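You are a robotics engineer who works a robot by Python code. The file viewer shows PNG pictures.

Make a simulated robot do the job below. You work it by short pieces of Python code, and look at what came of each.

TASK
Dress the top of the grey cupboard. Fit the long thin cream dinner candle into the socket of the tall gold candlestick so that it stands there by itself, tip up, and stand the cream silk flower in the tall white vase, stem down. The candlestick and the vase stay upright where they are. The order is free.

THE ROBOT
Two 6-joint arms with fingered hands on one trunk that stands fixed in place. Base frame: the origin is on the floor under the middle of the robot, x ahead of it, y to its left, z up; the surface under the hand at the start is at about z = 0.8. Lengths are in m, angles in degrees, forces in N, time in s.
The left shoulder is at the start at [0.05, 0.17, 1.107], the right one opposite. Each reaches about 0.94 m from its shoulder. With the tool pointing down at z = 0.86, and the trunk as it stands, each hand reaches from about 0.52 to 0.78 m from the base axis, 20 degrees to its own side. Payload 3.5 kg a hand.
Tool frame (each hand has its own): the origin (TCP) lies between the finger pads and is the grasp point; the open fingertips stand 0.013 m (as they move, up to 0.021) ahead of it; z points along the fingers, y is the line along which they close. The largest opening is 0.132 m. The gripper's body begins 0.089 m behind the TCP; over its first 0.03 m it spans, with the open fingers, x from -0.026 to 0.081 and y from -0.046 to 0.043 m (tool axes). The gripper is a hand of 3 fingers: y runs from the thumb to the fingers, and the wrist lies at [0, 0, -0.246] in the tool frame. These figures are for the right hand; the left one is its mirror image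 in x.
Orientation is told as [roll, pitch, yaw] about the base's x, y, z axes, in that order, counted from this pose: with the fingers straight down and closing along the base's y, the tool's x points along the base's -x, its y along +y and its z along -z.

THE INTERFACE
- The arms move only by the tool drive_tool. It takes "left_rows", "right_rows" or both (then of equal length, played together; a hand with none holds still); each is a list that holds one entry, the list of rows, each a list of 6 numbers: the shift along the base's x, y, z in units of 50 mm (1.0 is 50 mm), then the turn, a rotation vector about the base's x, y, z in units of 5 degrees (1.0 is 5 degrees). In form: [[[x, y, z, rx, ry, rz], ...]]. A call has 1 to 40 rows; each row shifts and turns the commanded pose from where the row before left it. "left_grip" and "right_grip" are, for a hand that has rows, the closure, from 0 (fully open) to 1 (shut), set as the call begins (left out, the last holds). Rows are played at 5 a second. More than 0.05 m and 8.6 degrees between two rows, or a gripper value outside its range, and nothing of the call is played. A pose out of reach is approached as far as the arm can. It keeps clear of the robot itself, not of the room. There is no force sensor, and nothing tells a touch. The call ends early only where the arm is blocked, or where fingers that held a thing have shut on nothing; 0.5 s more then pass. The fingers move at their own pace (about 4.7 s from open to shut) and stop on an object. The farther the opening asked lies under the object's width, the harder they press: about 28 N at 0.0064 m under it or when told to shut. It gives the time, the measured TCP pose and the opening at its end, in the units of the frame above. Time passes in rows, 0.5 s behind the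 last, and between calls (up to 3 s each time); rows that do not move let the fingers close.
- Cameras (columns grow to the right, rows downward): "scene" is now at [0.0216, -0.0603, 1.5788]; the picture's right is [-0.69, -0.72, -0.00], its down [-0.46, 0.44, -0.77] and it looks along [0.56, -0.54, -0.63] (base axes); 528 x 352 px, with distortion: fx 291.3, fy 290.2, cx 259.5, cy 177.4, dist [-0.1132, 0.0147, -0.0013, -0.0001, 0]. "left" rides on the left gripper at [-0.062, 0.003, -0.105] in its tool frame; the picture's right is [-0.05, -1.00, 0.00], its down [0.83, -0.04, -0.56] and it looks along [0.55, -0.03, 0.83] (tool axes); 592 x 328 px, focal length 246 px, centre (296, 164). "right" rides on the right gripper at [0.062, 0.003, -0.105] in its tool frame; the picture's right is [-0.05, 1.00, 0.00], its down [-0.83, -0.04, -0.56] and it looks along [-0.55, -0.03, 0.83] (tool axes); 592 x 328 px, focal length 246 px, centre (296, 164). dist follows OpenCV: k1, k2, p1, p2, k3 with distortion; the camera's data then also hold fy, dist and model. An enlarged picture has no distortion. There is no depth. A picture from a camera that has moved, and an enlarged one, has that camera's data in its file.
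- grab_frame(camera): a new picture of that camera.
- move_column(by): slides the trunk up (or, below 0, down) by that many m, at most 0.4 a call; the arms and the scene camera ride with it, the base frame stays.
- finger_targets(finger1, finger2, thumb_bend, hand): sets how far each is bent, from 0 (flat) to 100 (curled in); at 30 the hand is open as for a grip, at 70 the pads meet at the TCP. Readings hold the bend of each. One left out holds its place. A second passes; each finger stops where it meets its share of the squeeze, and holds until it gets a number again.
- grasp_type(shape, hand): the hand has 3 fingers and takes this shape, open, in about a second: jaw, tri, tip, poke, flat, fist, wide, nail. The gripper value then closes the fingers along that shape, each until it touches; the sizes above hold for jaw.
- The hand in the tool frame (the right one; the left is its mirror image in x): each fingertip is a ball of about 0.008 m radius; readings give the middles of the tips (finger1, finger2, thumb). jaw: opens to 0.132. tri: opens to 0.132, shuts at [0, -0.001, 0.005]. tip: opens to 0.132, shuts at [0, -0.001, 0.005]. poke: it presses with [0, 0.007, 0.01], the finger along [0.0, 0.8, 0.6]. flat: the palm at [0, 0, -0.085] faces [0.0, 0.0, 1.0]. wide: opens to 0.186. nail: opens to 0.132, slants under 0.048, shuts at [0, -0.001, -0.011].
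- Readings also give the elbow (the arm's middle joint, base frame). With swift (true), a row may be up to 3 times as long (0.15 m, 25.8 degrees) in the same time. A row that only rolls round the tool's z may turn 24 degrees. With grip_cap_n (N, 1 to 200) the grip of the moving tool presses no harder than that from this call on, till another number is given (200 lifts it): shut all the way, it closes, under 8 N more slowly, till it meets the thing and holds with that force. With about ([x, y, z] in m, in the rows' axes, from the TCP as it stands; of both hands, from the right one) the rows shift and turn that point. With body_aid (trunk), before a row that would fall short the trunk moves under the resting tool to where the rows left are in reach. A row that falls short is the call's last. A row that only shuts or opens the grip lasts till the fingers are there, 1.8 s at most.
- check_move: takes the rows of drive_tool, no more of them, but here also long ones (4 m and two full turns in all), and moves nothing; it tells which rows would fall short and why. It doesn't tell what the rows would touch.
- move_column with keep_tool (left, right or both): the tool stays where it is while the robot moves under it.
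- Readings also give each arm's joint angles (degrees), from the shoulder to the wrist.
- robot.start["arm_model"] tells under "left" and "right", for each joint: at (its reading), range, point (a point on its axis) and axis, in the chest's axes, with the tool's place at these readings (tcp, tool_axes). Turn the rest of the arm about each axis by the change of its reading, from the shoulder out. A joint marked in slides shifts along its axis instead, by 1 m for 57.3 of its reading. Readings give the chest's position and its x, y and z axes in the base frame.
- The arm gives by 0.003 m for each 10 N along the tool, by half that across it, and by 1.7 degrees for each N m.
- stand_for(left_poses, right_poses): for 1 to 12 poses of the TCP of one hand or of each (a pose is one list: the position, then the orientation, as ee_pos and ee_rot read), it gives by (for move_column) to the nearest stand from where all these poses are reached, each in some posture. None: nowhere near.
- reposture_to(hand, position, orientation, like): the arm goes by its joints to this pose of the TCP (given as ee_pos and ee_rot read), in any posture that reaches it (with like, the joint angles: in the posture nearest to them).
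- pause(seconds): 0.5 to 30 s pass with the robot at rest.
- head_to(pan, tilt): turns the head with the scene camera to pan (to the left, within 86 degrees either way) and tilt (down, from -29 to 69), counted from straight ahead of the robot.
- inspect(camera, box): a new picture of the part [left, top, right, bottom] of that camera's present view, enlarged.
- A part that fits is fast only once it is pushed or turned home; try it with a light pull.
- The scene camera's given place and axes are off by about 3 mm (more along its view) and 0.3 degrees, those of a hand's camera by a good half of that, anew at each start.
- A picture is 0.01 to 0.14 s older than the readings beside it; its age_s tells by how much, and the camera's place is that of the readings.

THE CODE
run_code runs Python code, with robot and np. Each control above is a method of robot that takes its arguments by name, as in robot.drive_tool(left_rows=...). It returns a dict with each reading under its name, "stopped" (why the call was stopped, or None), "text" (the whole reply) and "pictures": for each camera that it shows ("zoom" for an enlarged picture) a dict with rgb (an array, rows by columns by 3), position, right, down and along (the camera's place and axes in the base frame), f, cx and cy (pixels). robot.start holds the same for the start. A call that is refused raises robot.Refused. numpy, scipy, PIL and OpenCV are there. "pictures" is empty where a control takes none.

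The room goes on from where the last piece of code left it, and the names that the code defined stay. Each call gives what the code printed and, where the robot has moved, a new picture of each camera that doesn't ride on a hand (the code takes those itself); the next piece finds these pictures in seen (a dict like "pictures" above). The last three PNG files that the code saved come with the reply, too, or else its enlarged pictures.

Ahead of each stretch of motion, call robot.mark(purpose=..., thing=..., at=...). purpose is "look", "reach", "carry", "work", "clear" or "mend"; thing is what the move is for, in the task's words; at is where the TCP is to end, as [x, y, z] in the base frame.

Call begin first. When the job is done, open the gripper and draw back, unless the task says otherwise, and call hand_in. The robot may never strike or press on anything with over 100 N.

Request:
begin()

```text
The code runs in /workdir/runs/start0.
time_s: 0.0
left_ee_pos: [0.6822, 0.169, 1.1051]
left_ee_rot: [0.0, 0.1, 0.1]
left_width: 0.1318
left_shape: jaw
left_bend: [30.0, 30.0, 30.0]
left_fingertips: [[-0.012, 0.0743, 0.0042], [0.0118, 0.0738, 0.0054], [0.0003, -0.0754, 0.0036]]
left_joint angles: [0.0, 111.2, 0.0, 14.8, 0.0, -111.2, 90.0]
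left_elbow: [0.5912, 0.1706, 1.3174]
right_ee_pos: [0.2206, -0.6828, 1.0786]
right_ee_rot: [0.0, 0.0, 0.0]
right_width: 0.132
right_shape: jaw
right_bend: [30.0, 30.0, 30.0]
right_fingertips: [[0.0115, 0.0738, 0.0053], [-0.0122, 0.0746, 0.0059], [-0.0003, -0.0752, 0.0044]]
right_joint angles: [71.6, 112.1, 0.0, 9.3, 0.0, -112.1, -161.6]
right_elbow: [0.1884, -0.5925, 1.2876]
trunk travel left (down, up): [-0.592, 0.118]
chest position: [-0.0001, -0.0015, 1.1077]
chest axes: [[1.0, 0.0, 0.0001], [0.0, 1.0, 0.0006], [-0.0001, -0.0006, 1.0]]
head pan, tilt: [-43.9, 39.2]
at 0 s; pictures: scene
```

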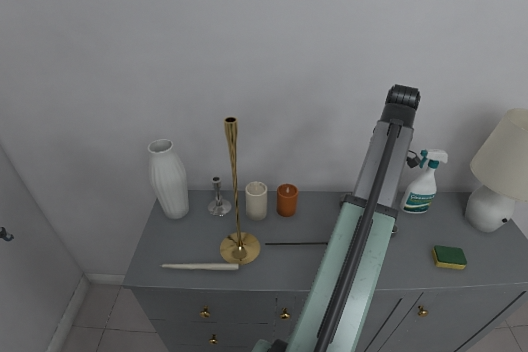

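```python
import json
s=robot.start
for k,v in s.items():
    if k not in('pictures','text'): print(k,v)
p=s['pictures']['scene']
print({k:v for k,v in p.items() if k!='rgb'})
from PIL import Image
r=robot.inspect(camera='scene',box=[130,100,350,290])
z=r['pictures']['zoom']; print({k:v for k,v in z.items() if k!='rgb'}, z['rgb'].shape)
Image.fromarray(z['rgb']).save('z1.png')
for c in ['left','right']:
    r=robot.grab_frame(camera=c); Image.fromarray(r['pictures'][c]['rgb']).save(c+'.png')
    print({k:v for k,v in r['pictures'][c].items() if k!='rgb'})
```

```text
stopped None
time_s 0.0
left_ee_pos [0.6822, 0.169, 1.1051]
left_ee_rot [0.0, 0.1, 0.1]
left_width 0.1318
left_shape jaw
left_bend [30.0, 30.0, 30.0]
left_fingertips [[-0.012, 0.0743, 0.0042], [0.0118, 0.0738, 0.0054], [0.0003, -0.0754, 0.0036]]
left_joint angles [0.0, 111.2, 0.0, 14.8, 0.0, -111.2, 90.0]
left_elbow [0.5912, 0.1706, 1.3174]
right_ee_pos [0.2206, -0.6828, 1.0786]
right_ee_rot [0.0, 0.0, 0.0]
right_width 0.132
right_shape jaw
right_bend [30.0, 30.0, 30.0]
right_fingertips [[0.0115, 0.0738, 0.0053], [-0.0122, 0.0746, 0.0059], [-0.0003, -0.0752, 0.0044]]
right_joint angles [71.6, 112.1, 0.0, 9.3, 0.0, -112.1, -161.6]
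right_elbow [0.1884, -0.5925, 1.2876]
trunk travel left (down, up) [-0.592, 0.118]
chest position [-0.0001, -0.0015, 1.1077]
chest axes [[1.0, 0.0, 0.0001], [0.0, 1.0, 0.0006], [-0.0001, -0.0006, 1.0]]
head pan, tilt [-43.9, 39.2]
arm_model {'left': {'at': [0.0, 111.19, 0.01, 14.8, 0.0, -111.19, 90.0], 'range': [[-107.0, 107.0], [38.0, 138.0], [0.0, 0.0], [0.0, 16.0], [-164.0, 164.0], [-115.0, 115.0], [-172.0, 172.0]], 'point': [[0.0501, 0.1706, -0.1294], [0.0501, 0.1707, 0.0006], [0.3298, 0.1707, 0.109], [0.5892, 0.1708, 0.2096], [0.5892, 0.1708, 0.2096], [0.6825, 0.1708, 0.2457], [0.6825, 0.1708, 0.1807]], 'axis': [[0.0001, 0.0006, 1.0], [0.0, -1.0, 0.0006], [0.0, 0.0, 0.0], [0.9324, 0.0002, 0.3614], [-0.9324, -0.0002, -0.3614], [0.0, -1.0, 0.0005], [0.0001, 0.0005, 1.0]], 'slides': [False, False, False, True, False, False, False], 'tcp': [0.6825, 0.1707, -0.0006], 'tool_axes': [[-1.0, 0.0, 0.0001], [0.0, 1.0, -0.0005], [-0.0001, -0.0005, -1.0]]}, 'right': {'at': [71.62, 112.1, 0.0, 9.29, 0.0, -112.1, -161.61], 'range': [[-107.0, 107.0], [38.0, 138.0], [0.0, 0.0], [0.0, 16.0], [-164.0, 164.0], [-115.0, 115.0], [-172.0, 172.0]], 'point': [[0.0501, -0.1694, -0.1292], [0.0501, -0.1693, 0.0008], [0.1377, -0.4331, 0.1138], [0.191, -0.5932, 0.1824], [0.191, -0.5932, 0.1824], [0.2202, -0.6811, 0.2201], [0.2202, -0.6811, 0.1551]], 'axis': [[-0.0001, -0.0006, -1.0], [-0.949, -0.3154, 0.0002], [0.0, 0.0, 0.0], [0.2922, -0.8791, 0.3767], [0.2922, -0.8791, 0.3767], [-0.949, -0.3153, 0.0003], [-0.0001, -0.0006, -1.0]], 'slides': [False, False, False, True, False, False, False], 'tcp': [0.2202, -0.6812, -0.0263], 'tool_axes': [[-1.0, 0.0001, 0.0001], [0.0001, 1.0, -0.0006], [-0.0001, -0.0006, -1.0]]}}
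{'position': array([ 0.0216, -0.0603,  1.5788]), 'right': array([-6.936e-01, -7.203e-01, -5.000e-04]), 'down': array([-0.4551,  0.4387, -0.7748]), 'along': array([ 0.5583, -0.5373, -0.6321]), 'f': 291.3, 'cx': 259.5, 'cy': 177.4, 'fy': 290.2, 'dist': array([-1.132e-01,  1.470e-02, -1.300e-03, -1.000e-04,  0.000e+00]), 'model': 'radial', 'age_s': 0.034}
{'position': array([ 0.0216, -0.0603,  1.5788]), 'right': array([-6.936e-01, -7.203e-01, -5.000e-04]), 'down': array([-0.4551,  0.4387, -0.7748]), 'along': array([ 0.5583, -0.5373, -0.6321]), 'f': 520.5, 'cx': 301.3, 'cy': 142.9, 'age_s': 0.034} (354, 528, 3)
{'position': array([0.7447, 0.1703, 1.2101]), 'right': array([ 0.0516, -0.9987, -0.0018]), 'down': array([-0.8312, -0.044 ,  0.5542]), 'along': array([-0.5536, -0.0271, -0.8324]), 'f': 246.3, 'cx': 296.0, 'cy': 164.0, 'age_s': 0.031}
{'position': array([ 0.1586, -0.6799,  1.1834]), 'right': array([0.0526, 0.9986, 0.0016]), 'down': array([ 0.8308, -0.0447,  0.5548]), 'along': array([ 0.5541, -0.0279, -0.8319]), 'f': 246.3, 'cx': 296.0, 'cy': 164.0, 'age_s': 0.042}
at 0 s; pictures: z1.png, left.png, right.png
```

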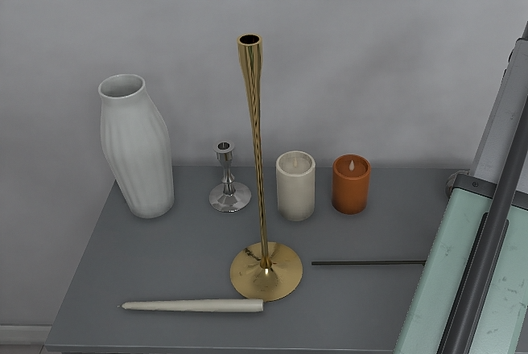

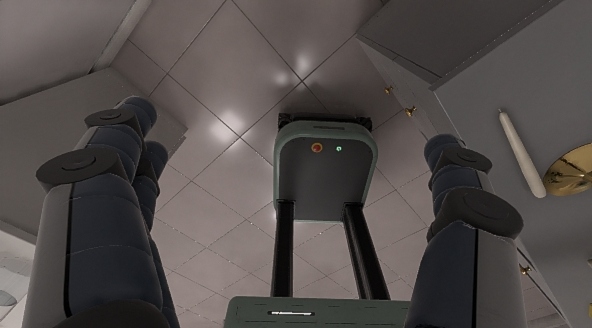

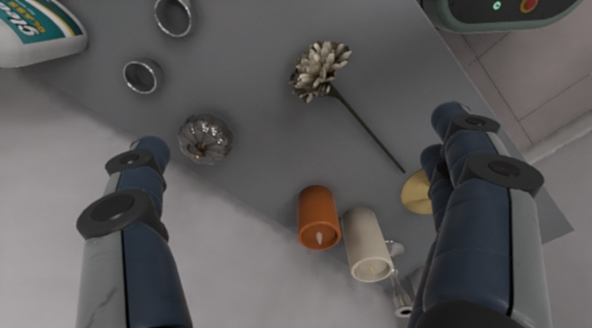

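```python
import cv2
from scipy.spatial.transform import Rotation as Rot
def ray(p,u,v):
    f=p['f']; fy=p.get('fy',f)
    if 'dist' in p and p['dist'] is not None:
        K=np.array([[f,0,p['cx']],[0,fy,p['cy']],[0,0,1]])
        x,y=cv2.undistortPoints(np.array([[[u,v]]],float),K,np.array(p['dist']))[0,0]
    else:
        x=(u-p['cx'])/f; y=(v-p['cy'])/fy
    d=np.array(p['along'])+x*np.array(p['right'])+y*np.array(p['down'])
    return np.array(p['position']),d/np.linalg.norm(d)
def atz(p,u,v,z):
    o,d=ray(p,u,v); return o+d*(z-o[2])/d[2]
def proj(p,P):
    q=np.array(P)-p['position']; c=np.array([q@p['right'],q@p['down'],q@p['along']])
    f=p['f']; fy=p.get('fy',f)
    K=np.array([[f,0,p['cx']],[0,fy,p['cy']],[0,0,1]])
    d=np.array(p['dist']) if p.get('dist') is not None else np.zeros(5)
    return cv2.projectPoints(c[None],np.zeros(3),np.zeros(3),K,d)[0][0,0]
def tri(*rays):
    A=np.zeros((3,3));b=np.zeros(3)
    for o,d in rays:
        M=np.eye(3)-np.outer(d,d);A+=M;b+=M@o
    P=np.linalg.solve(A,b)
    return P,[float(np.linalg.norm(np.cross(P-o,d))) for o,d in rays]
Z={}
def zoom(name,cam,box,sc=2):
    z=robot.inspect(camera=cam,box=[int(b) for b in box])['pictures']['zoom']; Z[name]=z
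    im=Image.fromarray(z['rgb']); im=im.resize((im.width*sc,im.height*sc),Image.LANCZOS); im.save(name+'.png')
    print(name,z['rgb'].shape,z['f'],z['cx'],z['cy']); return z
def rz(name,u,v,sc=2): return ray(Z[name],(u+.5)/sc-.5,(v+.5)/sc-.5)
def az(name,u,v,z,sc=2): return atz(Z[name],(u+.5)/sc-.5,(v+.5)/sc-.5,z)
np.set_printoptions(precision=4,suppress=True)
zoom('s_candle','scene',[150,220,270,300])
zoom('l_candle','left',[460,100,592,210])
zoom('s_top','scene',[190,100,278,158])
```

```text
s_candle (354, 528, 3) 1209.2 478.0 -178.0
l_candle (328, 592, 3) 734.4 -290.6 190.8
s_top (354, 528, 3) 1726.0 417.7 467.8
at 0 s; pictures: s_candle.png, l_candle.png, s_top.png
```

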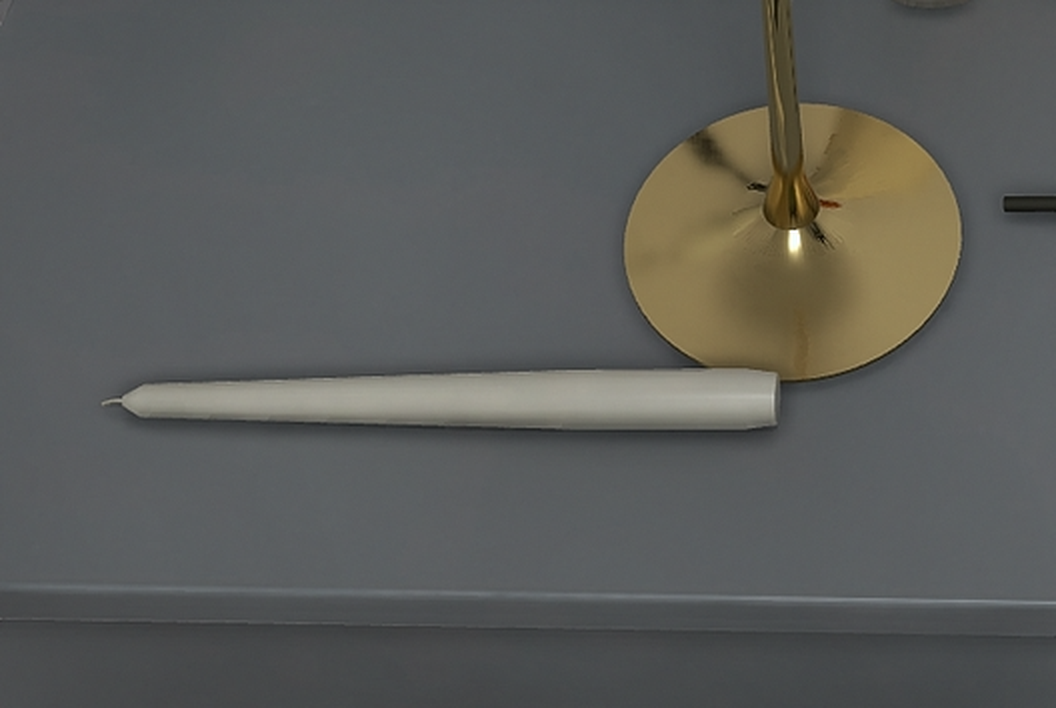

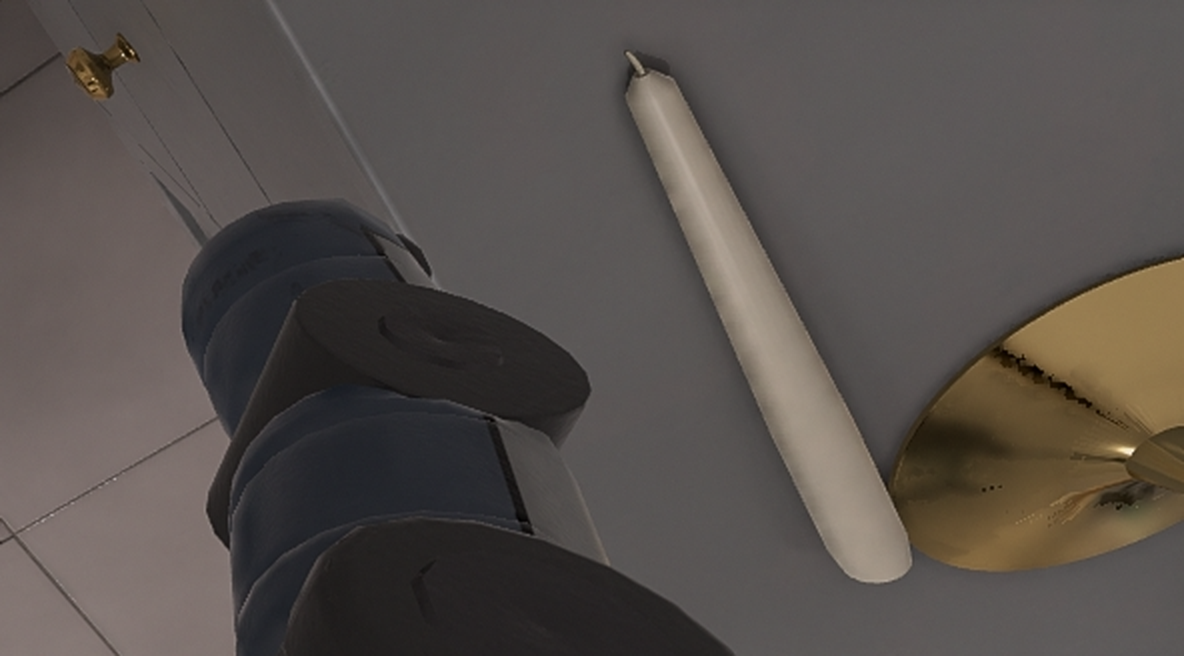

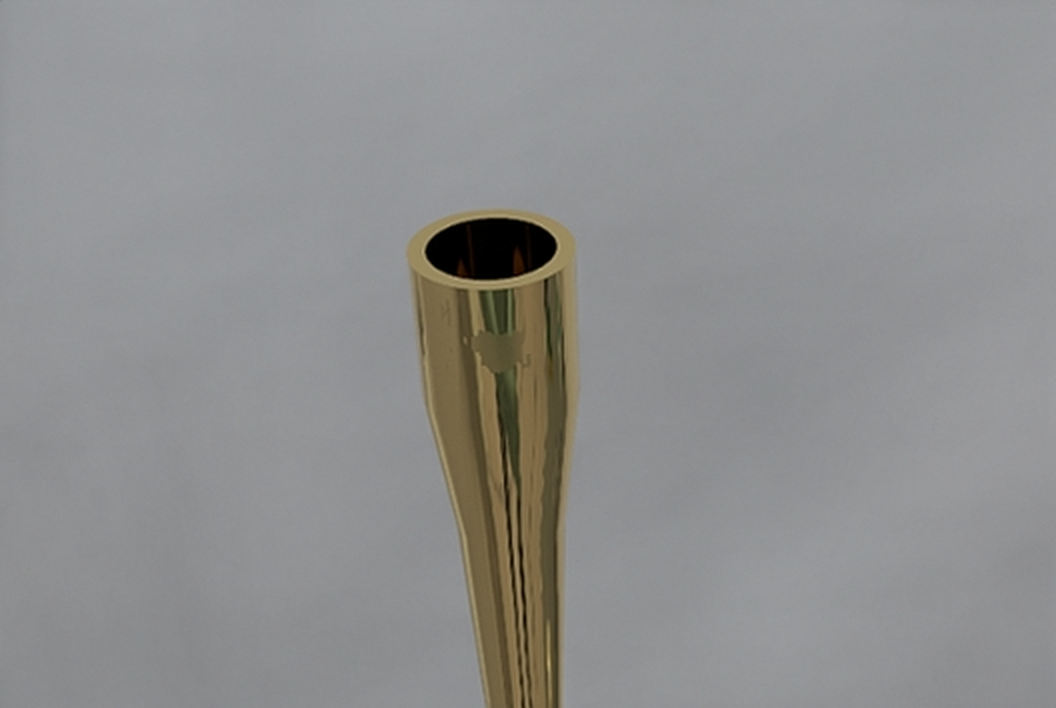

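```python
print('wick base',tri(rz('s_candle',122,400),rz('l_candle',643,73)))
print('wick tip',tri(rz('s_candle',102,404),rz('l_candle',627,52)))
print('butt',tri(rz('s_candle',777,400),rz('l_candle',876,555)))
zoom('r_flower','right',[270,25,450,200])
zoom('s_vase','scene',[120,130,240,230])
zoom('s_stem','scene',[250,200,350,270])
```

```text
wick base (array([ 0.6017, -0.1939,  0.8042]), [0.001062721619084522, 0.001062721619084533])
wick tip (array([ 0.6069, -0.1881,  0.8019]), [0.001135446481162812, 0.0011354464811628151])
butt (array([ 0.4321, -0.3643,  0.8095]), [0.0013126472779236222, 0.00131264727792359])
r_flower (328, 592, 3) 461.6 176.0 260.5
s_vase (354, 528, 3) 996.5 543.4 167.2
s_stem (354, 528, 3) 1420.0 61.4 -110.7
at 0 s; pictures: r_flower.png, s_vase.png, s_stem.png
```

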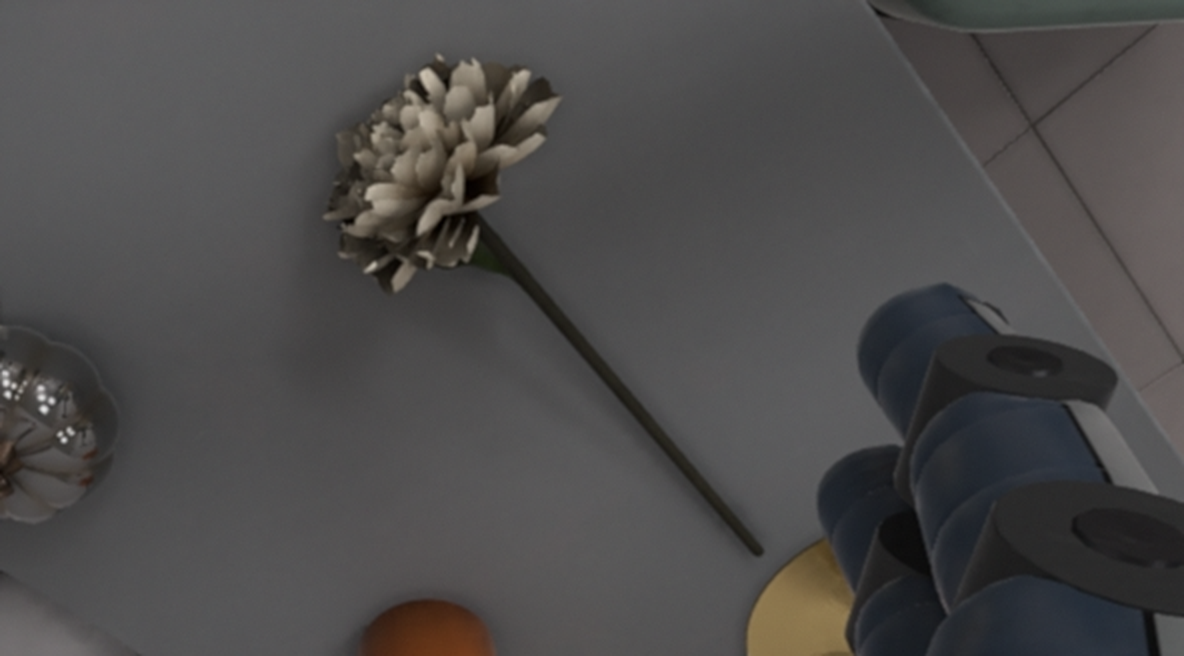

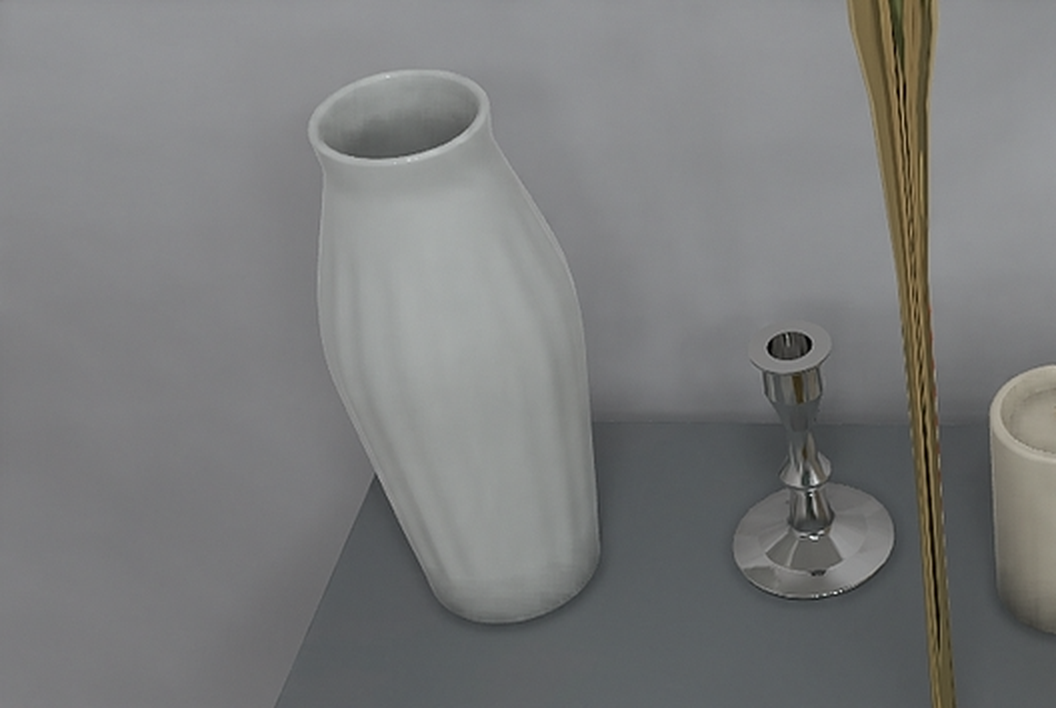

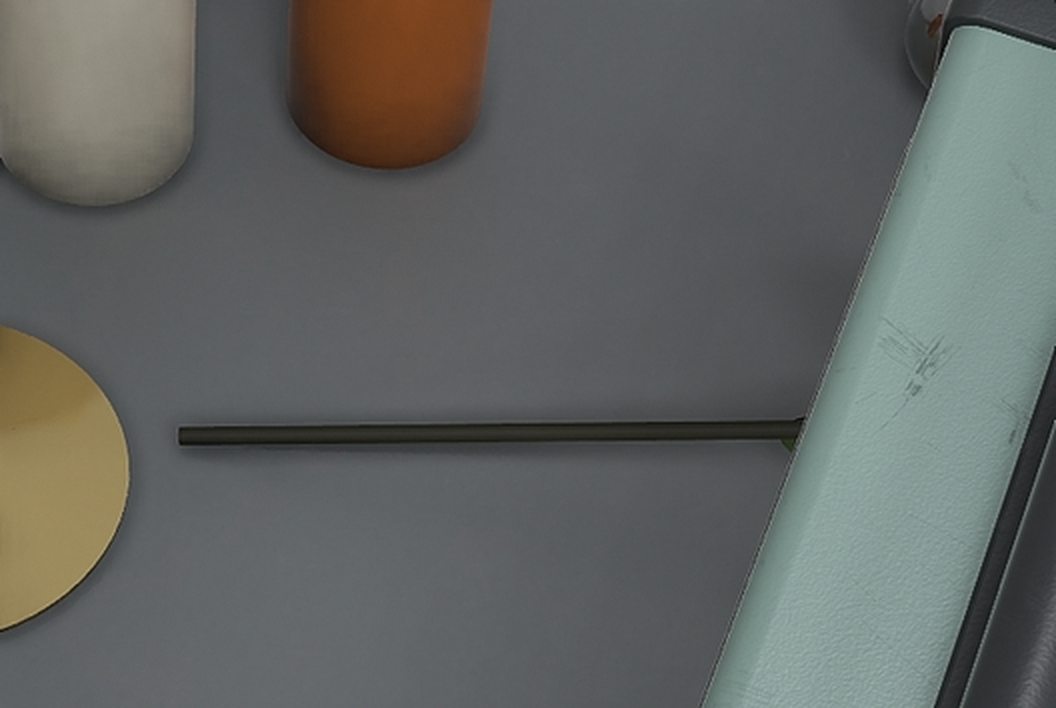

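```python
print('stem end',tri(rz('s_stem',180,436),rz('r_flower',759,552)))
# stem line: intersection of planes
def plane(name,a,b):
    o,d1=rz(name,*a);_,d2=rz(name,*b);n=np.cross(d1,d2);return o,n/np.linalg.norm(n)
o1,n1=plane('s_stem',(180,436),(795,429))
def hit(r,o,n): return r[0]+r[1]*((o-r[0])@n)/(r[1]@n)
for uv in [(759,552),(700,487),(600,368),(520,274),(478,222),(400,130)]:
    print(uv,hit(rz('r_flower',*uv),o1,n1))
# candlestick base
def circ(P):
    P=np.array(P);A=np.c_[2*P[:,0],2*P[:,1],np.ones(len(P))];b=(P[:,:2]**2).sum(1)
    c=np.linalg.lstsq(A,b,rcond=None)[0];r=np.sqrt(c[2]+c[0]**2+c[1]**2);return c[:2],r,np.abs(np.linalg.norm(P[:,:2]-c[:2],axis=1)-r).max()
for z in (0.798,0.801,0.804):
    c=circ([az('s_candle',*uv,z) for uv in [(624,245),(962,232),(810,103),(800,379),(690,135),(920,145),(660,334),(920,328)]]);print(z,c)
    o,d=rz('s_top',491,249); t=((c[0]-o[:2])@d[:2])/(d[:2]@d[:2]); P=o+t*d; print(' top',P,P[:2]-c[0], 'outer',t*170/2/1726*(d@Z['s_top']['along']),'inner',t*132/2/1726*(d@Z['s_top']['along']))
c=circ([az('s_vase',*uv,0.8) for uv in [(432,592),(460,617),(500,624),(550,612),(585,588),(600,555)]]);print(c)
o,d=rz('s_vase',399,116); t=((c[0]-o[:2])@d[:2])/(d[:2]@d[:2]); P=o+t*d; print(P,P[:2]-c[0])
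print(circ([az('s_vase',*uv,P[2]) for uv in [(308,130),(490,103),(420,69),(380,165),(340,88),(460,143)]]))
sp=robot.start['pictures']['scene']
for n,uv in dict(fl=(123,285),bl=(159,191),br=(470,193),fr=(527,284),silver=(219,207),pillar=(257,212),orange=(287,208),spray=(415,207)).items(): print(n,atz(sp,*uv,0.8))
rp=robot.grab_frame(camera='right')['pictures']['right']
for n,uv in dict(pumpkin=(205,138),ring1=(142,76),ring2=(173,17)).items(): print(n,atz(rp,*uv,0.82))
zoom('r_flower2','right',[280,30,380,125])
zoom('r_far','right',[330,150,500,328])
```

```text
stem end (array([ 0.4399, -0.4892,  0.8057]), [0.00021845543534125168, 0.00021845543534100155])
(759, 552) [ 0.439  -0.4896  0.8064]
(700, 487) [ 0.3933 -0.5287  0.815 ]
(600, 368) [ 0.3225 -0.5857  0.8314]
(520, 274) [ 0.2775 -0.6223  0.8415]
(478, 222) [ 0.2555 -0.6392  0.8472]
(400, 130) [ 0.2216 -0.6668  0.8549]
0.798 (array([ 0.4917, -0.4234]), np.float64(0.06634568541073188), np.float64(0.0003061510126597805))
 top [ 0.4923 -0.4225  1.2656] [0.0006 0.0008] outer 0.03227635701915983 inner 0.025061641920759402
0.801 (array([ 0.4899, -0.422 ]), np.float64(0.06609077114813829), np.float64(0.000304974715223158))
 top [ 0.4905 -0.4211  1.2668] [0.0006 0.0008] outer 0.03215234437692431 inner 0.024965349751494163
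0.804 (array([ 0.4881, -0.4206]), np.float64(0.06583585688554783), np.float64(0.00030379841778899186))
 top [ 0.4887 -0.4197  1.268 ] [0.0006 0.0008] outer 0.032028331734688824 inner 0.024869057582228963
(array([ 0.7844, -0.3639]), np.float64(0.0453626813982452), np.float64(0.00041683793296692223))
[ 0.7847 -0.3634  1.0866] [0.0002 0.0005]
(array([ 0.7852, -0.3638]), np.float64(0.039872250704977), np.float64(0.0006407245014737536))
fl [ 0.6241 -0.0724  0.8   ]
bl [ 0.9289 -0.3681  0.8   ]
br [ 0.0182 -1.2869  0.8   ]
fr [-0.2692 -0.9594  0.8   ]
silver [ 0.6877 -0.4893  0.8   ]
pillar [ 0.5696 -0.5748  0.8   ]
orange [ 0.5064 -0.6701  0.8   ]
spray [ 0.1593 -1.0294  0.8   ]
pumpkin [ 0.3409 -0.8398  0.82  ]
ring1 [ 0.2377 -0.9042  0.82  ]
ring2 [ 0.1686 -0.836   0.82  ]
r_flower2 (328, 592, 3) 850.3 178.6 462.7
r_far (328, 592, 3) 453.8 76.7 25.8
at 0 s; pictures: r_flower2.png, r_far.png
```

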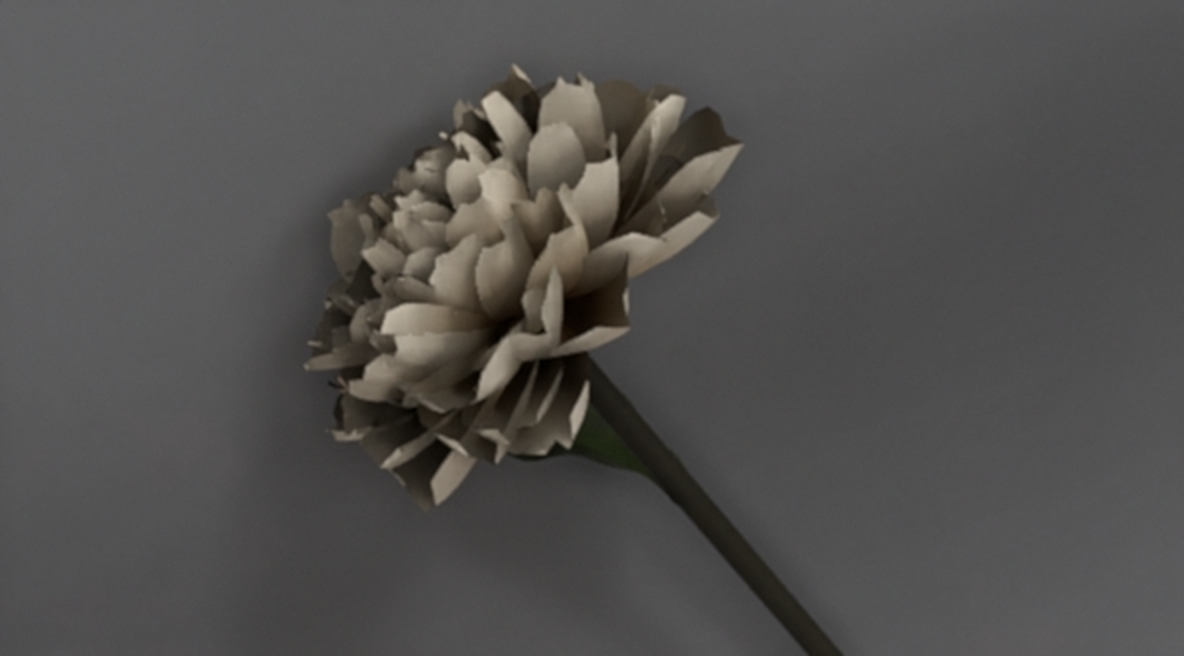

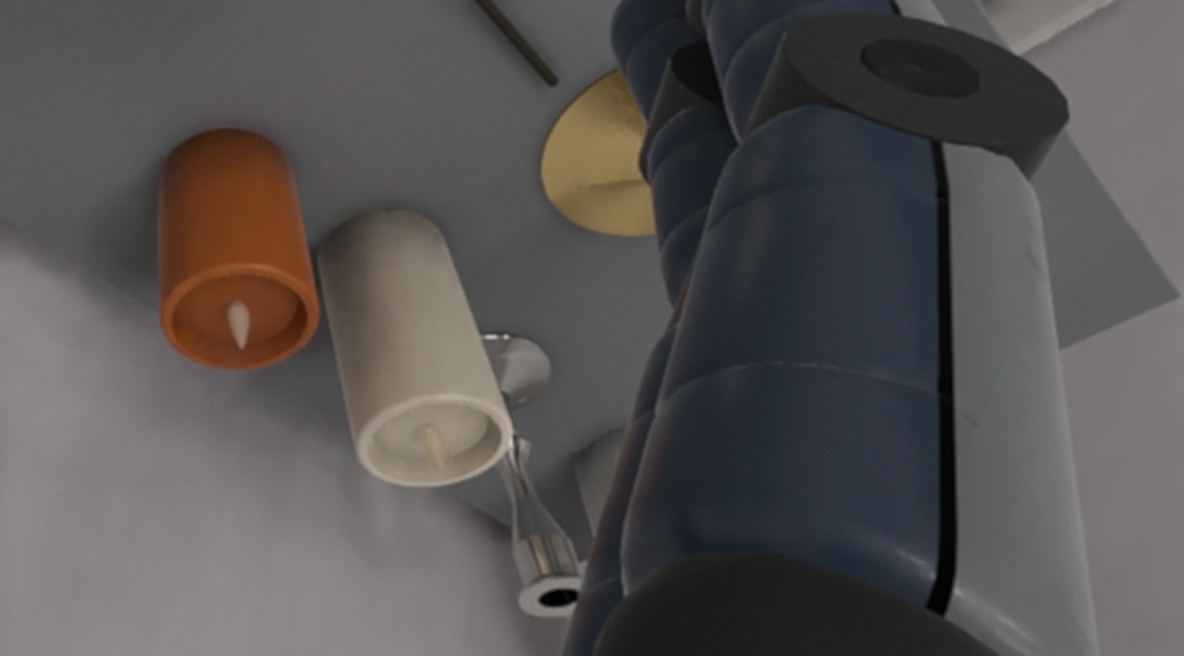

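```python
from scipy.spatial.transform import Slerp, RotationSpline
from scipy.interpolate import CubicSpline, PchipInterpolator
R0=np.diag([-1.,1,-1])
def Rof(rpy): return Rot.from_euler('xyz',rpy,degrees=True).as_matrix()@R0
def rpyof(R): return Rot.from_matrix(R@R0.T).as_euler('xyz',degrees=True)
def unit(v): v=np.array(v,float); return v/np.linalg.norm(v)
def Rxz(x,z):
    z=unit(z); x=np.array(x,float); x=unit(x-(x@z)*z); return np.c_[x,np.cross(z,x),z]
last=robot.start
def cur(): return np.array(last['right_ee_pos']),Rof(last['right_ee_rot'])
def ik(P,R,zs=1.108):
    S=np.array([0.05,-0.171,zs]); W=P-0.246*R[:,2]; a=W-S; L=np.linalg.norm(a); a/=L
    azm=np.arctan2(a[1],a[0]); el=np.arcsin(a[2])
    l=np.array([-np.sin(azm),np.cos(azm),0]); up=np.cross(a,l); t=R[:,2]
    j6=-np.arccos(np.clip(a@t,-1,1)); j5=np.arctan2(t@l,-t@up)
    w=unit(np.cross(a,t)); o=np.cross(t,w)
    j7=np.arctan2(R[:,0]@o,R[:,0]@w)
    return np.array([-np.degrees(azm),90+np.degrees(el),(L-0.42)*57.3,np.degrees(j5),np.degrees(j6),np.degrees(j7)])
print(ik(*cur()))
def path(wps,vmax=0.04,wmax=7.5,ease=True):
    Ps=np.array([w[0] for w in wps]); Rs=Rot.from_matrix([w[1] for w in wps])
    seg=[max(np.linalg.norm(Ps[i+1]-Ps[i])/vmax,np.degrees((Rs[i+1]*Rs[i].inv()).magnitude())/wmax,1e-3) for i in range(len(wps)-1)]
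    t=np.r_[0,np.cumsum(seg)]
    fp=PchipInterpolator(t,Ps); fr=RotationSpline(t,Rs) if len(wps)>2 else Slerp(t,Rs)
    tt=np.linspace(0,t[-1],600); pp=fp(tt); rr=fr(tt)
    c=np.maximum(np.linalg.norm(np.diff(pp,axis=0),axis=1)/vmax,np.degrees((rr[1:]*rr[:-1].inv()).magnitude())/wmax); c=np.r_[0,np.cumsum(c)]
    n=max(1,int(np.ceil(c[-1])))
    while True:
        w=np.array([min(1,(i+1)/3,(n-i)/3) if ease else 1 for i in range(n)])
        if w.sum()>=c[-1]: break
        n+=1
    s=np.r_[0,np.cumsum(w)]/w.sum()*c[-1]; ts=np.clip(np.interp(s,c,tt),0,t[-1])
    return list(zip(fp(ts),fr(ts).as_matrix()))
def rows(pl):
    return [list(map(float,np.r_[(b[0]-a[0])/0.05,Rot.from_matrix(b[1]@a[1].T).as_rotvec(degrees=True)/5])) for a,b in zip(pl[:-1],pl[1:])]
CS=np.array([0.4905,-0.4215,1.267]); VS=np.array([0.785,-0.3637,1.087])
obst={'stick':(CS[:2],0.016,1.267),'foot':(CS[:2],0.066,0.806),'vase':(VS[:2],0.042,1.087),'belly':(VS[:2],0.065,1.04),'silver':((0.688,-0.489),0.04,0.94),'pillar':((0.57,-0.575),0.04,0.93),'orange':((0.506,-0.67),0.04,0.91),'pumpkin':((0.341,-0.84),0.05,0.89),'spray':((0.159,-1.03),0.07,1.06),'lhand':((0.69,0.169),0.1,1.42)}
def spheres(P,R,held=None,hw=0.04):
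    S=np.array([0.05,-0.171,1.108]); W=P-0.246*R[:,2]; out=[]
    for f in np.linspace(0.2,1,14): out.append(('arm',S+(W-S)*f,0.055))
    for z in (-0.2,-0.16,-0.12): out.append(('body',P+R@[0,0,z],0.05))
    out.append(('cam',P+R@[0.062,0,-0.112],0.03))
    for y in(-hw,hw):
        for z in(-0.07,-0.04): out.append(('fing',P+R@[0,y*0.7,z],0.028))
    if held:
        for q,r in held: out.append(('held',P+R@q,r))
    return out
def clear(pl,held=None,hw=0.04):
    best={}
    for i,(P,R) in enumerate(pl):
        for n,c,r in spheres(P,R,held,hw):
            ds={}
            for k,(xy,rad,top) in obst.items():
                dr=np.linalg.norm(c[:2]-xy)-rad; dz=c[2]-top
                ds[k]=(np.hypot(max(dr,0),max(dz,0)) if (dr>0 or dz>0) else max(dr,dz))-r
            ds['wall']=0.917-(c[0]-c[1])*0.7071-r; ds['top']=c[2]-0.8-r
            for k,d in ds.items():
                if k not in best or d<best[k][0]: best[k]=(round(float(d),3),n,i)
    return {k:v for k,v in best.items() if v[0]<0.1}
def show(r):
    global last; last=r
    print('stopped',r['stopped'],'t',r['time_s'])
    for k in ('right_ee_pos','right_ee_rot','right_width','right_bend','right_fingertips','right_joint angles','chest position'): print(' ',k,r[k])
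E=np.array([0.439,-0.4896,0.8055]); sd=unit(np.array([0.2775,-0.6223,0.8415])-E); print(sd,np.degrees(np.arctan2(sd[1],sd[0])))
G=E+0.185*sd; print(G)
Rg=Rxz(-sd,[0,0,-1]); print(rpyof(Rg))
P,R=cur()
pl=path([(P,R),(G+[0,0,0.085],Rg)],wmax=8.3)
print(len(pl),clear(pl,hw=0.08),ik(*pl[-1]))
print(robot.check_move(right_rows=[rows(pl)])['text'])
```

```text
[  71.5651  111.8752    9.2449    0.     -111.8752 -161.5651]
[-0.7614 -0.6256  0.1697] -140.59101816872226
[ 0.2981 -0.6053  0.8369]
[   0.       0.    -140.591]
20 {} [ 60.2611  96.8284   4.8017   0.     -96.8284  -9.67  ]
every row is in reach
right fingertips at the last pose, as now bent (base frame): [[0.354, -0.653, 0.918], [0.336, -0.669, 0.918], [0.25, -0.546, 0.919]]
at 0 s; pictures: scene
```

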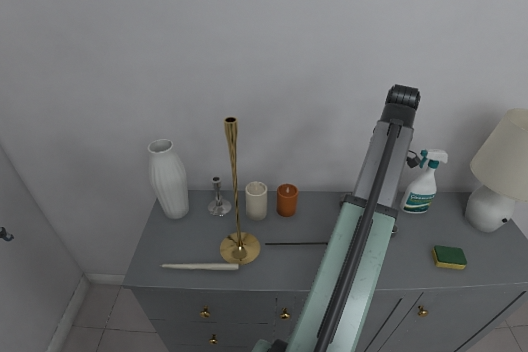

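```python
U=unit([1,1,0]); N=unit([1,-1,0]); UP=np.array([0,0,1.])
pz=unit(-UP-(-UP@sd)*sd); Rg=Rxz(-sd,pz); print(rpyof(Rg))
def head(phi): return np.array([np.cos(np.radians(phi)),np.sin(np.radians(phi)),0])
Rv=Rxz(-UP,head(-55))
def un(u,n,z): return u*U+n*N+z*UP
def sl(Ra,Rb,f): return Slerp([0,1],Rot.from_matrix([Ra,Rb]))(f).as_matrix()
print(G@U,G@N,CS@U,CS@N,VS@U,VS@N)
fl=[(np.array([x,0,0.005]),0.004) for x in np.linspace(0,0.185,6)]+[(np.array([-0.09,0,0.005]),0.06)]
def carry(G,Rg): return path([(G,Rg),(G+[0,0,0.08]-0.01*N,Rg),(un(-0.13,0.515,1.12),Rg),(un(0.05,0.50,1.22),sl(Rg,Rv,0.2)),(un(0.22,0.59,1.29),sl(Rg,Rv,0.6)),(VS+[0,0,0.22],Rv)],vmax=0.035,wmax=7)
pc=carry(G,Rg)
print(len(pc),clear(pc,fl))
for p_ in pc[::2]: print(p_[0],ik(*p_).round(0))
P,R=cur()
pl=path([(P,R),(G-0.08*pz,Rg)],wmax=8.3)
print(robot.check_move(right_rows=[rows([pl[0],pl[10],pl[-1]]+pc[::2])])['text'])
robot.mark(purpose='reach',thing='cream silk flower',at=list(map(float,G)))
show(robot.drive_tool(right_rows=[rows(pl)],right_grip=0.65))
def snap(name,cam,sc=2):
    z=robot.grab_frame(camera=cam)['pictures'][cam]; Z[name]=z
    im=Image.fromarray(z['rgb']); im.resize((im.width*sc,im.height*sc),Image.LANCZOS).save(name+'.png'); return z
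snap('r1','right')
zoom('s1','scene',[250,180,400,290])
```

```text
[   0.       -9.7721 -140.591 ]
-0.2172280587311436 0.6388568977257716 0.048790367901871766 0.6448813844421313 0.2979040869138924 0.812253559548987
33 {'stick': (0.031, 'held', 20), 'foot': (0.016, 'held', 0), 'vase': (0.031, 'held', 31), 'belly': (0.078, 'held', 31), 'lhand': (0.099, 'arm', 26), 'wall': (0.04, 'held', 32), 'top': (-0.013, 'held', 0)}
[ 0.2981 -0.6053  0.8369] [ 55.  87.   4. -10. -86.  -4.]
[ 0.2952 -0.6039  0.8706] [ 56.  91.   4. -10. -90.  -5.]
[ 0.2891 -0.5937  0.9372] [ 56.  98.   4. -10. -98.  -6.]
[ 0.2825 -0.5642  0.9976] [  54.  106.    3.  -10. -106.   -6.]
[ 0.2767 -0.523   1.051 ] [  52.  114.    2.  -10. -114.   -4.]
[ 0.2728 -0.4764  1.1   ] [  48.  122.    2.  -11. -122.   -3.]
[ 0.2804 -0.4269  1.1445] [  40.  129.    1.  -14. -129.    0.]
[ 0.315  -0.3788  1.1769] [  27.  133.    2.  -20. -131.    5.]
[ 0.3606 -0.337   1.2044] [  14.  133.    3.  -29. -131.    8.]
[ 0.413  -0.3056  1.2332] [   2.  131.    5.  -40. -128.    6.]
[ 0.4682 -0.2822  1.2593] [  -7.  128.    7.  -51. -123.    1.]
[ 0.5242 -0.2666  1.2794] [ -12.  125.    8.  -59. -115.   -4.]
[ 0.5813 -0.2618  1.2912] [ -14.  121.    9.  -66. -106.  -10.]
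[ 0.6422 -0.2747  1.2986] [-13. 117.  10. -71. -93. -14.]
[ 0.7029 -0.3041  1.304 ] [ -9. 113.  11. -74. -79. -18.]
[ 0.7586 -0.3425  1.3067] [ -4. 110.  11. -76. -65. -21.]
[ 0.785  -0.3637  1.307 ] [ -1. 109.  12. -78. -58. -22.]
right hand would fall short: row 8, 9, 10, 11, 12, 13, 14, 15 (row 8: joint 5 at its end (1 is at the shoulder); short by 0.062 m and 0.0 degrees; another posture of the arm reaches the last pose; with body_aid the robot looks for a place from which the rows are in reach)
right fingertips at the last pose, as now bent (base frame): [[0.848, -0.324, 1.296], [0.848, -0.324, 1.32], [0.725, -0.409, 1.308]]
stopped None t 5.0
  right_ee_pos [0.309, -0.5955, 0.9167]
  right_ee_rot [-0.2, -9.5, -140.5]
  right_width 0.0465
  right_bend [56.0, 56.0, 56.0]
  right_fingertips [[0.0119, 0.0312, 0.005], [-0.0113, 0.0312, 0.0054], [0.0004, -0.032, 0.0036]]
  right_joint angles [54.0, 96.1, 0.0, 4.4, -9.6, -95.6, -4.5]
  chest position [0.0001, -0.0014, 1.1077]
s1 (354, 528, 3) 888.7 53.8 -8.1
at 5 s; pictures: scene, r1.png, s1.png
```

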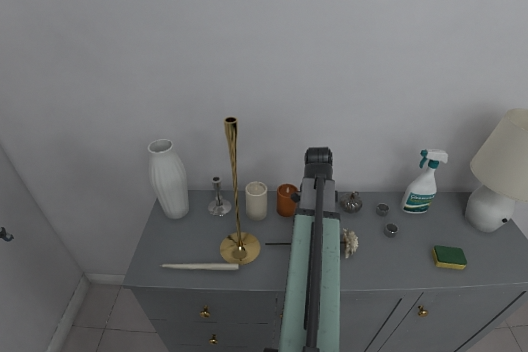

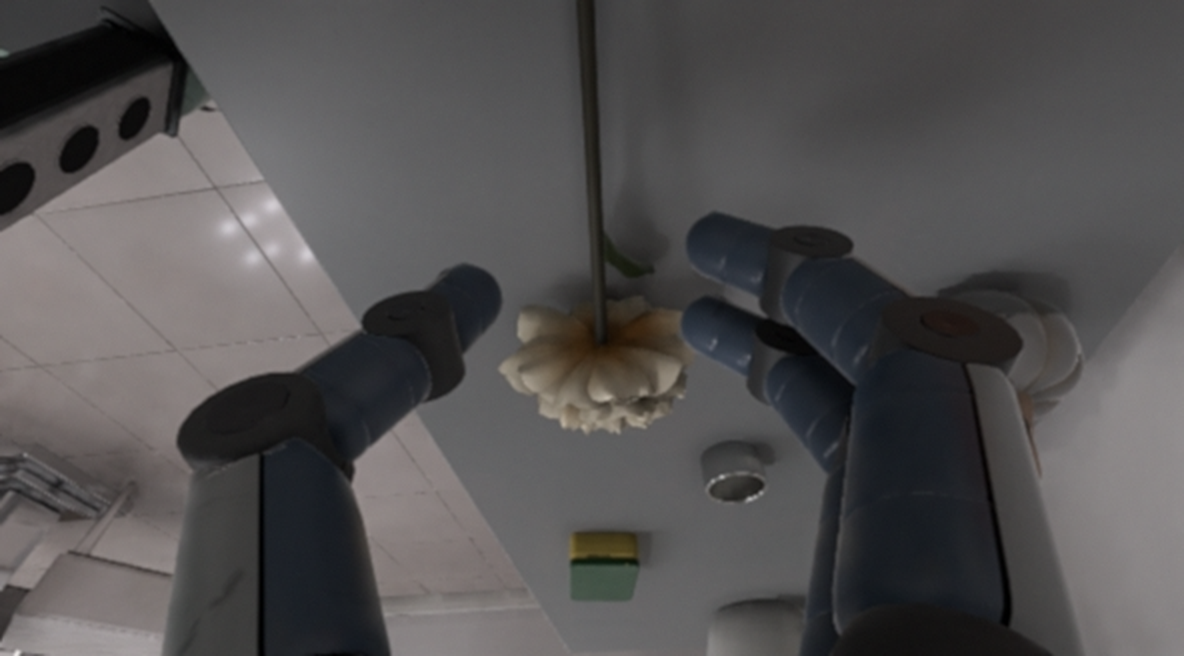

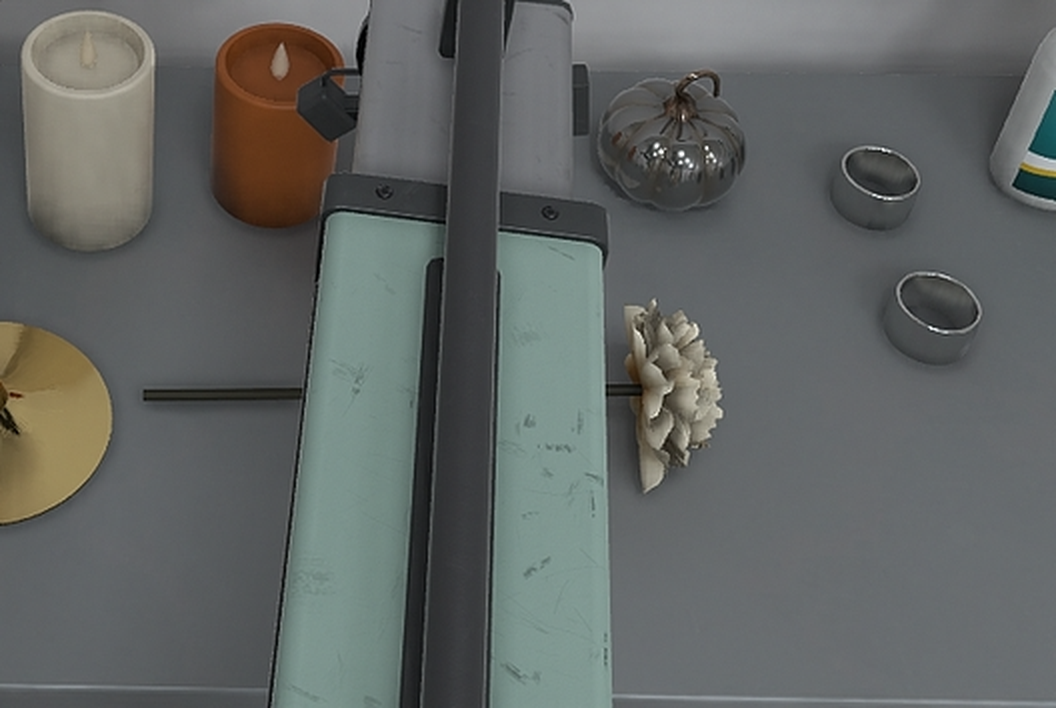

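```python
zoom('r1z','right',[230,20,370,200])
o1,n1=plane('s_stem',(180,436),(795,429))
o2,n2=plane('r_flower',(759,552),(520,274))
o3,n3=plane('s1',(143,395),(640,389))
for uv in [(585,5),(590,120),(595,230),(601,343)]:
    a=hit(rz('r1',*uv),o1,n1);print(uv,a,(a-E)@sd,hit(rz('r1',*uv),o3,n3),hit(rz('r1',*uv),o2,n2))
print(tri(rz('r1',601,343),rz('s1',643,389)))
print('ring',tri(rz('r1',736,487),rz('s1',938,302)))
print('leaf tip',tri(rz('r1',653,269),rz('r_flower2',512,456)))
def Rside(phi): return Rxz(-UP,head(phi))
def carry(G,Rg): return path([(G,Rg),(G+[0,0,0.08]-0.005*N,Rg),(un(-0.21,0.58,1.08),sl(Rg,Rside(-130),0.45)),(un(-0.16,0.53,1.22),sl(Rg,Rside(-125),0.9)),(un(0.0,0.50,1.28),Rside(-110)),(un(0.17,0.57,1.305),Rside(-85)),(VS+[0,0,0.22],Rv)],vmax=0.035,wmax=7)
pc=carry(G,Rg)
print(len(pc),clear(pc,fl))
for p_ in pc[::2]: print(p_[0],ik(*p_).round(0))
print(robot.check_move(right_rows=[rows([cur()]+pc)])['text'])
```

```text
r1z (328, 592, 3) 448.8 288.7 262.4
(585, 5) [ 0.3444 -0.5676  0.8267] 0.1243989483826284 [ 0.3445 -0.5676  0.8271] [ 0.3442 -0.5678  0.8249]
(590, 120) [ 0.3184 -0.5887  0.8326] 0.1584631930762927 [ 0.3185 -0.5886  0.833 ] [ 0.3183 -0.5888  0.8323]
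(595, 230) [ 0.2869 -0.6144  0.8396] 0.19971323881783046 [ 0.2871 -0.6142  0.8401] [ 0.2873 -0.6141  0.8404]
(601, 343) [ 0.2446 -0.6494  0.8486] 0.2553415834762236 [ 0.2449 -0.6491  0.8491] [ 0.2442 -0.6497  0.8481]
(array([ 0.2439, -0.6504,  0.8482]), [0.0006380370899456018, 0.0006380370899456048])
ring (array([ 0.1699, -0.8311,  0.8297]), [0.0013647114397903712, 0.001364711439790425])
leaf tip (array([ 0.2787, -0.6532,  0.8255]), [0.0007617755057021909, 0.0007617755057023266])
35 {'stick': (0.023, 'arm', 11), 'foot': (0.016, 'held', 0), 'vase': (0.031, 'held', 33), 'belly': (0.078, 'held', 33), 'wall': (0.04, 'held', 34), 'top': (-0.013, 'held', 0)}
[ 0.2981 -0.6053  0.8369] [ 55.  87.   4. -10. -86.  -4.]
[ 0.2973 -0.6045  0.8717] [ 56.  91.   4.  -9. -90.  -5.]
[ 0.2916 -0.5991  0.941 ] [ 55.  99.   4. -12. -97.  -6.]
[ 0.2756 -0.5843  1.0049] [  49.  105.    3.  -25. -103.   -6.]
[ 0.2639 -0.5678  1.0543] [  42.  108.    2.  -40. -106.   -6.]
[ 0.2616 -0.5515  1.0999] [  35.  109.    1.  -55. -108.   -8.]
[ 0.2616 -0.5313  1.1514] [  28.  110.    1.  -70. -110.  -11.]
[ 0.2616 -0.4998  1.207 ] [  21.  111.   -0.  -85. -109.  -17.]
[ 0.2772 -0.4459  1.2454] [  11.  113.   -2.  -96. -111.  -22.]
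[ 0.3153 -0.3917  1.2667] [  -0.  113.   -1. -100. -114.  -25.]
[ 0.3646 -0.3454  1.283 ] [  -9.  114.    1. -102. -114.  -26.]
[ 0.4235 -0.3104  1.2953] [ -14.  114.    2. -100. -111.  -26.]
[ 0.4885 -0.2869  1.3033] [ -17.  113.    4.  -97. -105.  -24.]
[ 0.5579 -0.2839  1.3055] [-16. 112.   6. -92. -96. -22.]
[ 0.627  -0.293   1.3063] [-13. 111.   8. -88. -85. -21.]
[ 0.6936 -0.3133  1.3068] [ -8. 110.   9. -84. -74. -21.]
[ 0.7559 -0.3445  1.307 ] [ -4. 109.  11. -80. -63. -21.]
[ 0.785  -0.3637  1.307 ] [ -1. 109.  12. -78. -58. -22.]
right hand would fall short: row 15, 16, 17, 18, 19, 20, 21 (row 15: joint 3 at its end (1 is at the shoulder); short by 0.028 m and 6.0 degrees; another posture of the arm reaches the last pose; with body_aid the robot looks for a place from which the rows are in reach)
right fingertips at the last pose, as now bent (base frame): [[0.813, -0.35, 1.295], [0.813, -0.349, 1.319], [0.761, -0.385, 1.307]]
at 5 s; pictures: scene, r1z.png
```

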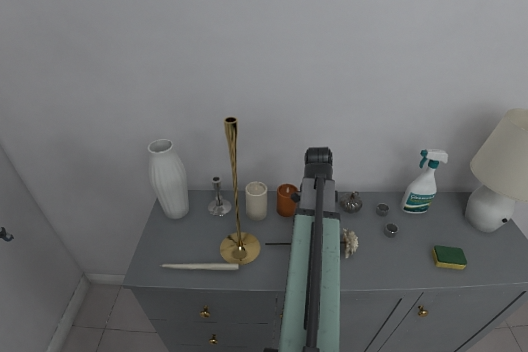

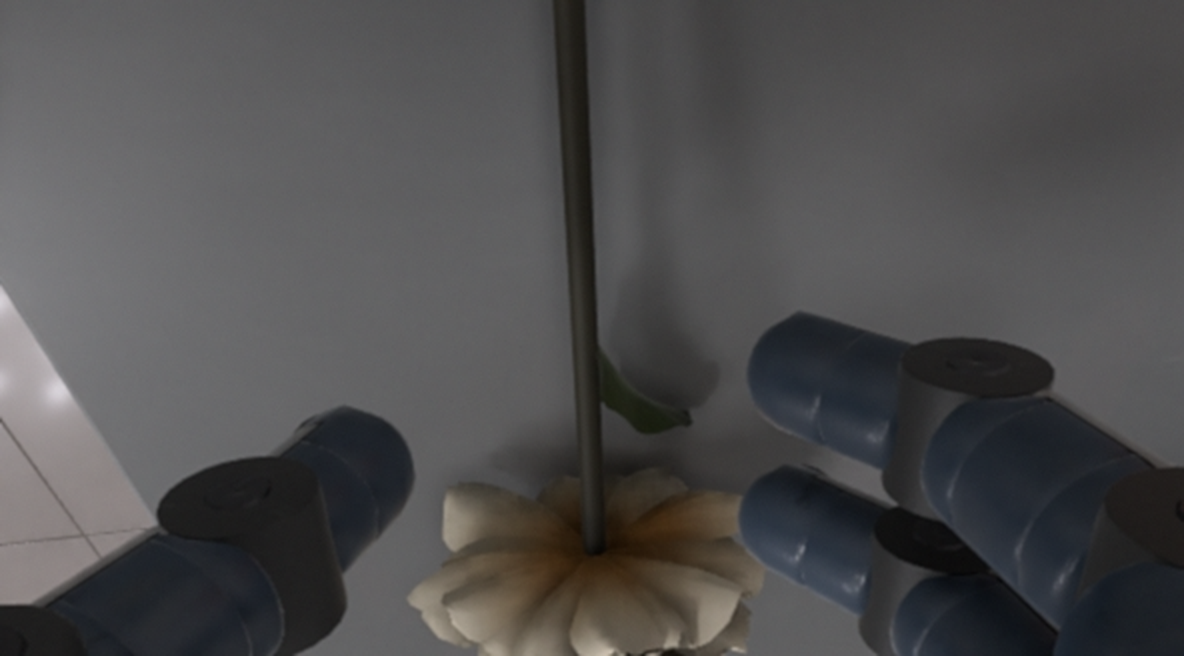

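```python
A=np.array([0.3184,-0.5887,0.8327]); B=np.array([0.2445,-0.6495,0.8486]); sd=unit(B-np.array([0.3444,-0.5676,0.8268]))
Gs=A+sd*(0.181-0.1585)
pz=unit(-UP-(-UP@sd)*sd); Rg=Rxz(-sd,pz); G=Gs-0.0043*pz+0.0004*Rg[:,1]
print(G,rpyof(Rg))
def carry(G,Rg): return path([(G,Rg),(G+[0,0,0.08]-0.003*N,Rg),(un(-0.20,0.60,1.12),sl(Rg,Rside(-120),0.35)),(un(-0.13,0.555,1.33),sl(Rg,Rside(-110),0.8)),(un(0.03,0.545,1.42),Rside(-95)),(un(0.20,0.65,1.40),Rside(-72)),(VS+[0,0,0.22],Rv)],vmax=0.038,wmax=7)
pc=carry(G,Rg)
print(len(pc),clear(pc,fl))
for p_ in pc[::2]: print(p_[0],ik(*p_).round(0))
print(robot.check_move(right_rows=[rows([cur()]+pc)])['text'])
pl=path([cur(),(G,Rg)],vmax=0.025)
show(robot.drive_tool(right_rows=[rows(pl)],right_grip=0.78))
zoom('r2z','right',[230,60,370,200])
Z0=[0.]*6
print(proj(Z['r2z'],Gs)*2)
```

```text
[ 0.302  -0.6026  0.8407] [   0.       -9.5788 -140.6544]
33 {'stick': (0.053, 'arm', 9), 'foot': (0.012, 'held', 0), 'vase': (0.031, 'held', 32), 'belly': (0.078, 'held', 32), 'wall': (0.04, 'held', 32), 'top': (-0.009, 'held', 0)}
[ 0.302  -0.6026  0.8407] [ 55.  87.   4. -10. -86.  -4.]
[ 0.3013 -0.6021  0.8781] [ 55.  91.   4.  -9. -91.  -5.]
[ 0.2979 -0.5982  0.9526] [ 54. 100.   4. -12. -99.  -6.]
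[ 0.2899 -0.587   1.0261] [  50.  108.    4.  -21. -105.   -7.]
[ 0.2834 -0.571   1.098 ] [  43.  114.    3.  -36. -109.  -10.]
[ 0.2838 -0.5529  1.1686] [  35.  119.    3.  -51. -111.  -15.]
[ 0.2882 -0.5297  1.2396] [  27.  123.    3.  -65. -111.  -22.]
[ 0.2962 -0.499   1.3072] [  19.  127.    3.  -78. -108.  -30.]
[ 0.3156 -0.4548  1.362 ] [   9.  130.    2.  -89. -105.  -36.]
[ 0.3549 -0.4049  1.4011] [  -1.  131.    3.  -96. -103.  -40.]
[ 0.4115 -0.3619  1.42  ] [ -8. 129.   4. -98. -99. -40.]
[ 0.4818 -0.3371  1.4157] [-11. 126.   5. -94. -94. -37.]
[ 0.5545 -0.3217  1.4073] [-11. 123.   7. -89. -88. -33.]
[ 0.6277 -0.319   1.3938] [ -9. 120.   9. -84. -80. -30.]
[ 0.6959 -0.3293  1.3653] [ -7. 116.  10. -81. -72. -27.]
[ 0.7568 -0.35    1.3274] [ -3. 111.  11. -79. -63. -24.]
[ 0.785  -0.3637  1.307 ] [ -1. 109.  12. -78. -58. -22.]
every row is in reach
right fingertips at the last pose, as now bent (base frame): [[0.813, -0.349, 1.295], [0.813, -0.349, 1.319], [0.761, -0.385, 1.307]]
stopped None t 6.7
  right_ee_pos [0.3006, -0.6026, 0.8404]
  right_ee_rot [0.3, -10.0, -140.6]
  right_width 0.0291
  right_bend [62.0, 62.0, 61.0]
  right_fingertips [[0.012, 0.0214, 0.0044], [-0.0118, 0.0221, 0.005], [0.0006, -0.0225, 0.0047]]
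  right_joint angles [55.0, 87.3, 0.0, 4.2, -9.9, -86.3, -3.9]
  chest position [0.0001, -0.0014, 1.1077]
r2z (328, 592, 3) 577.0 286.6 243.7
[573.6003 391.701 ]
at 7 s; pictures: scene, r2z.png
```

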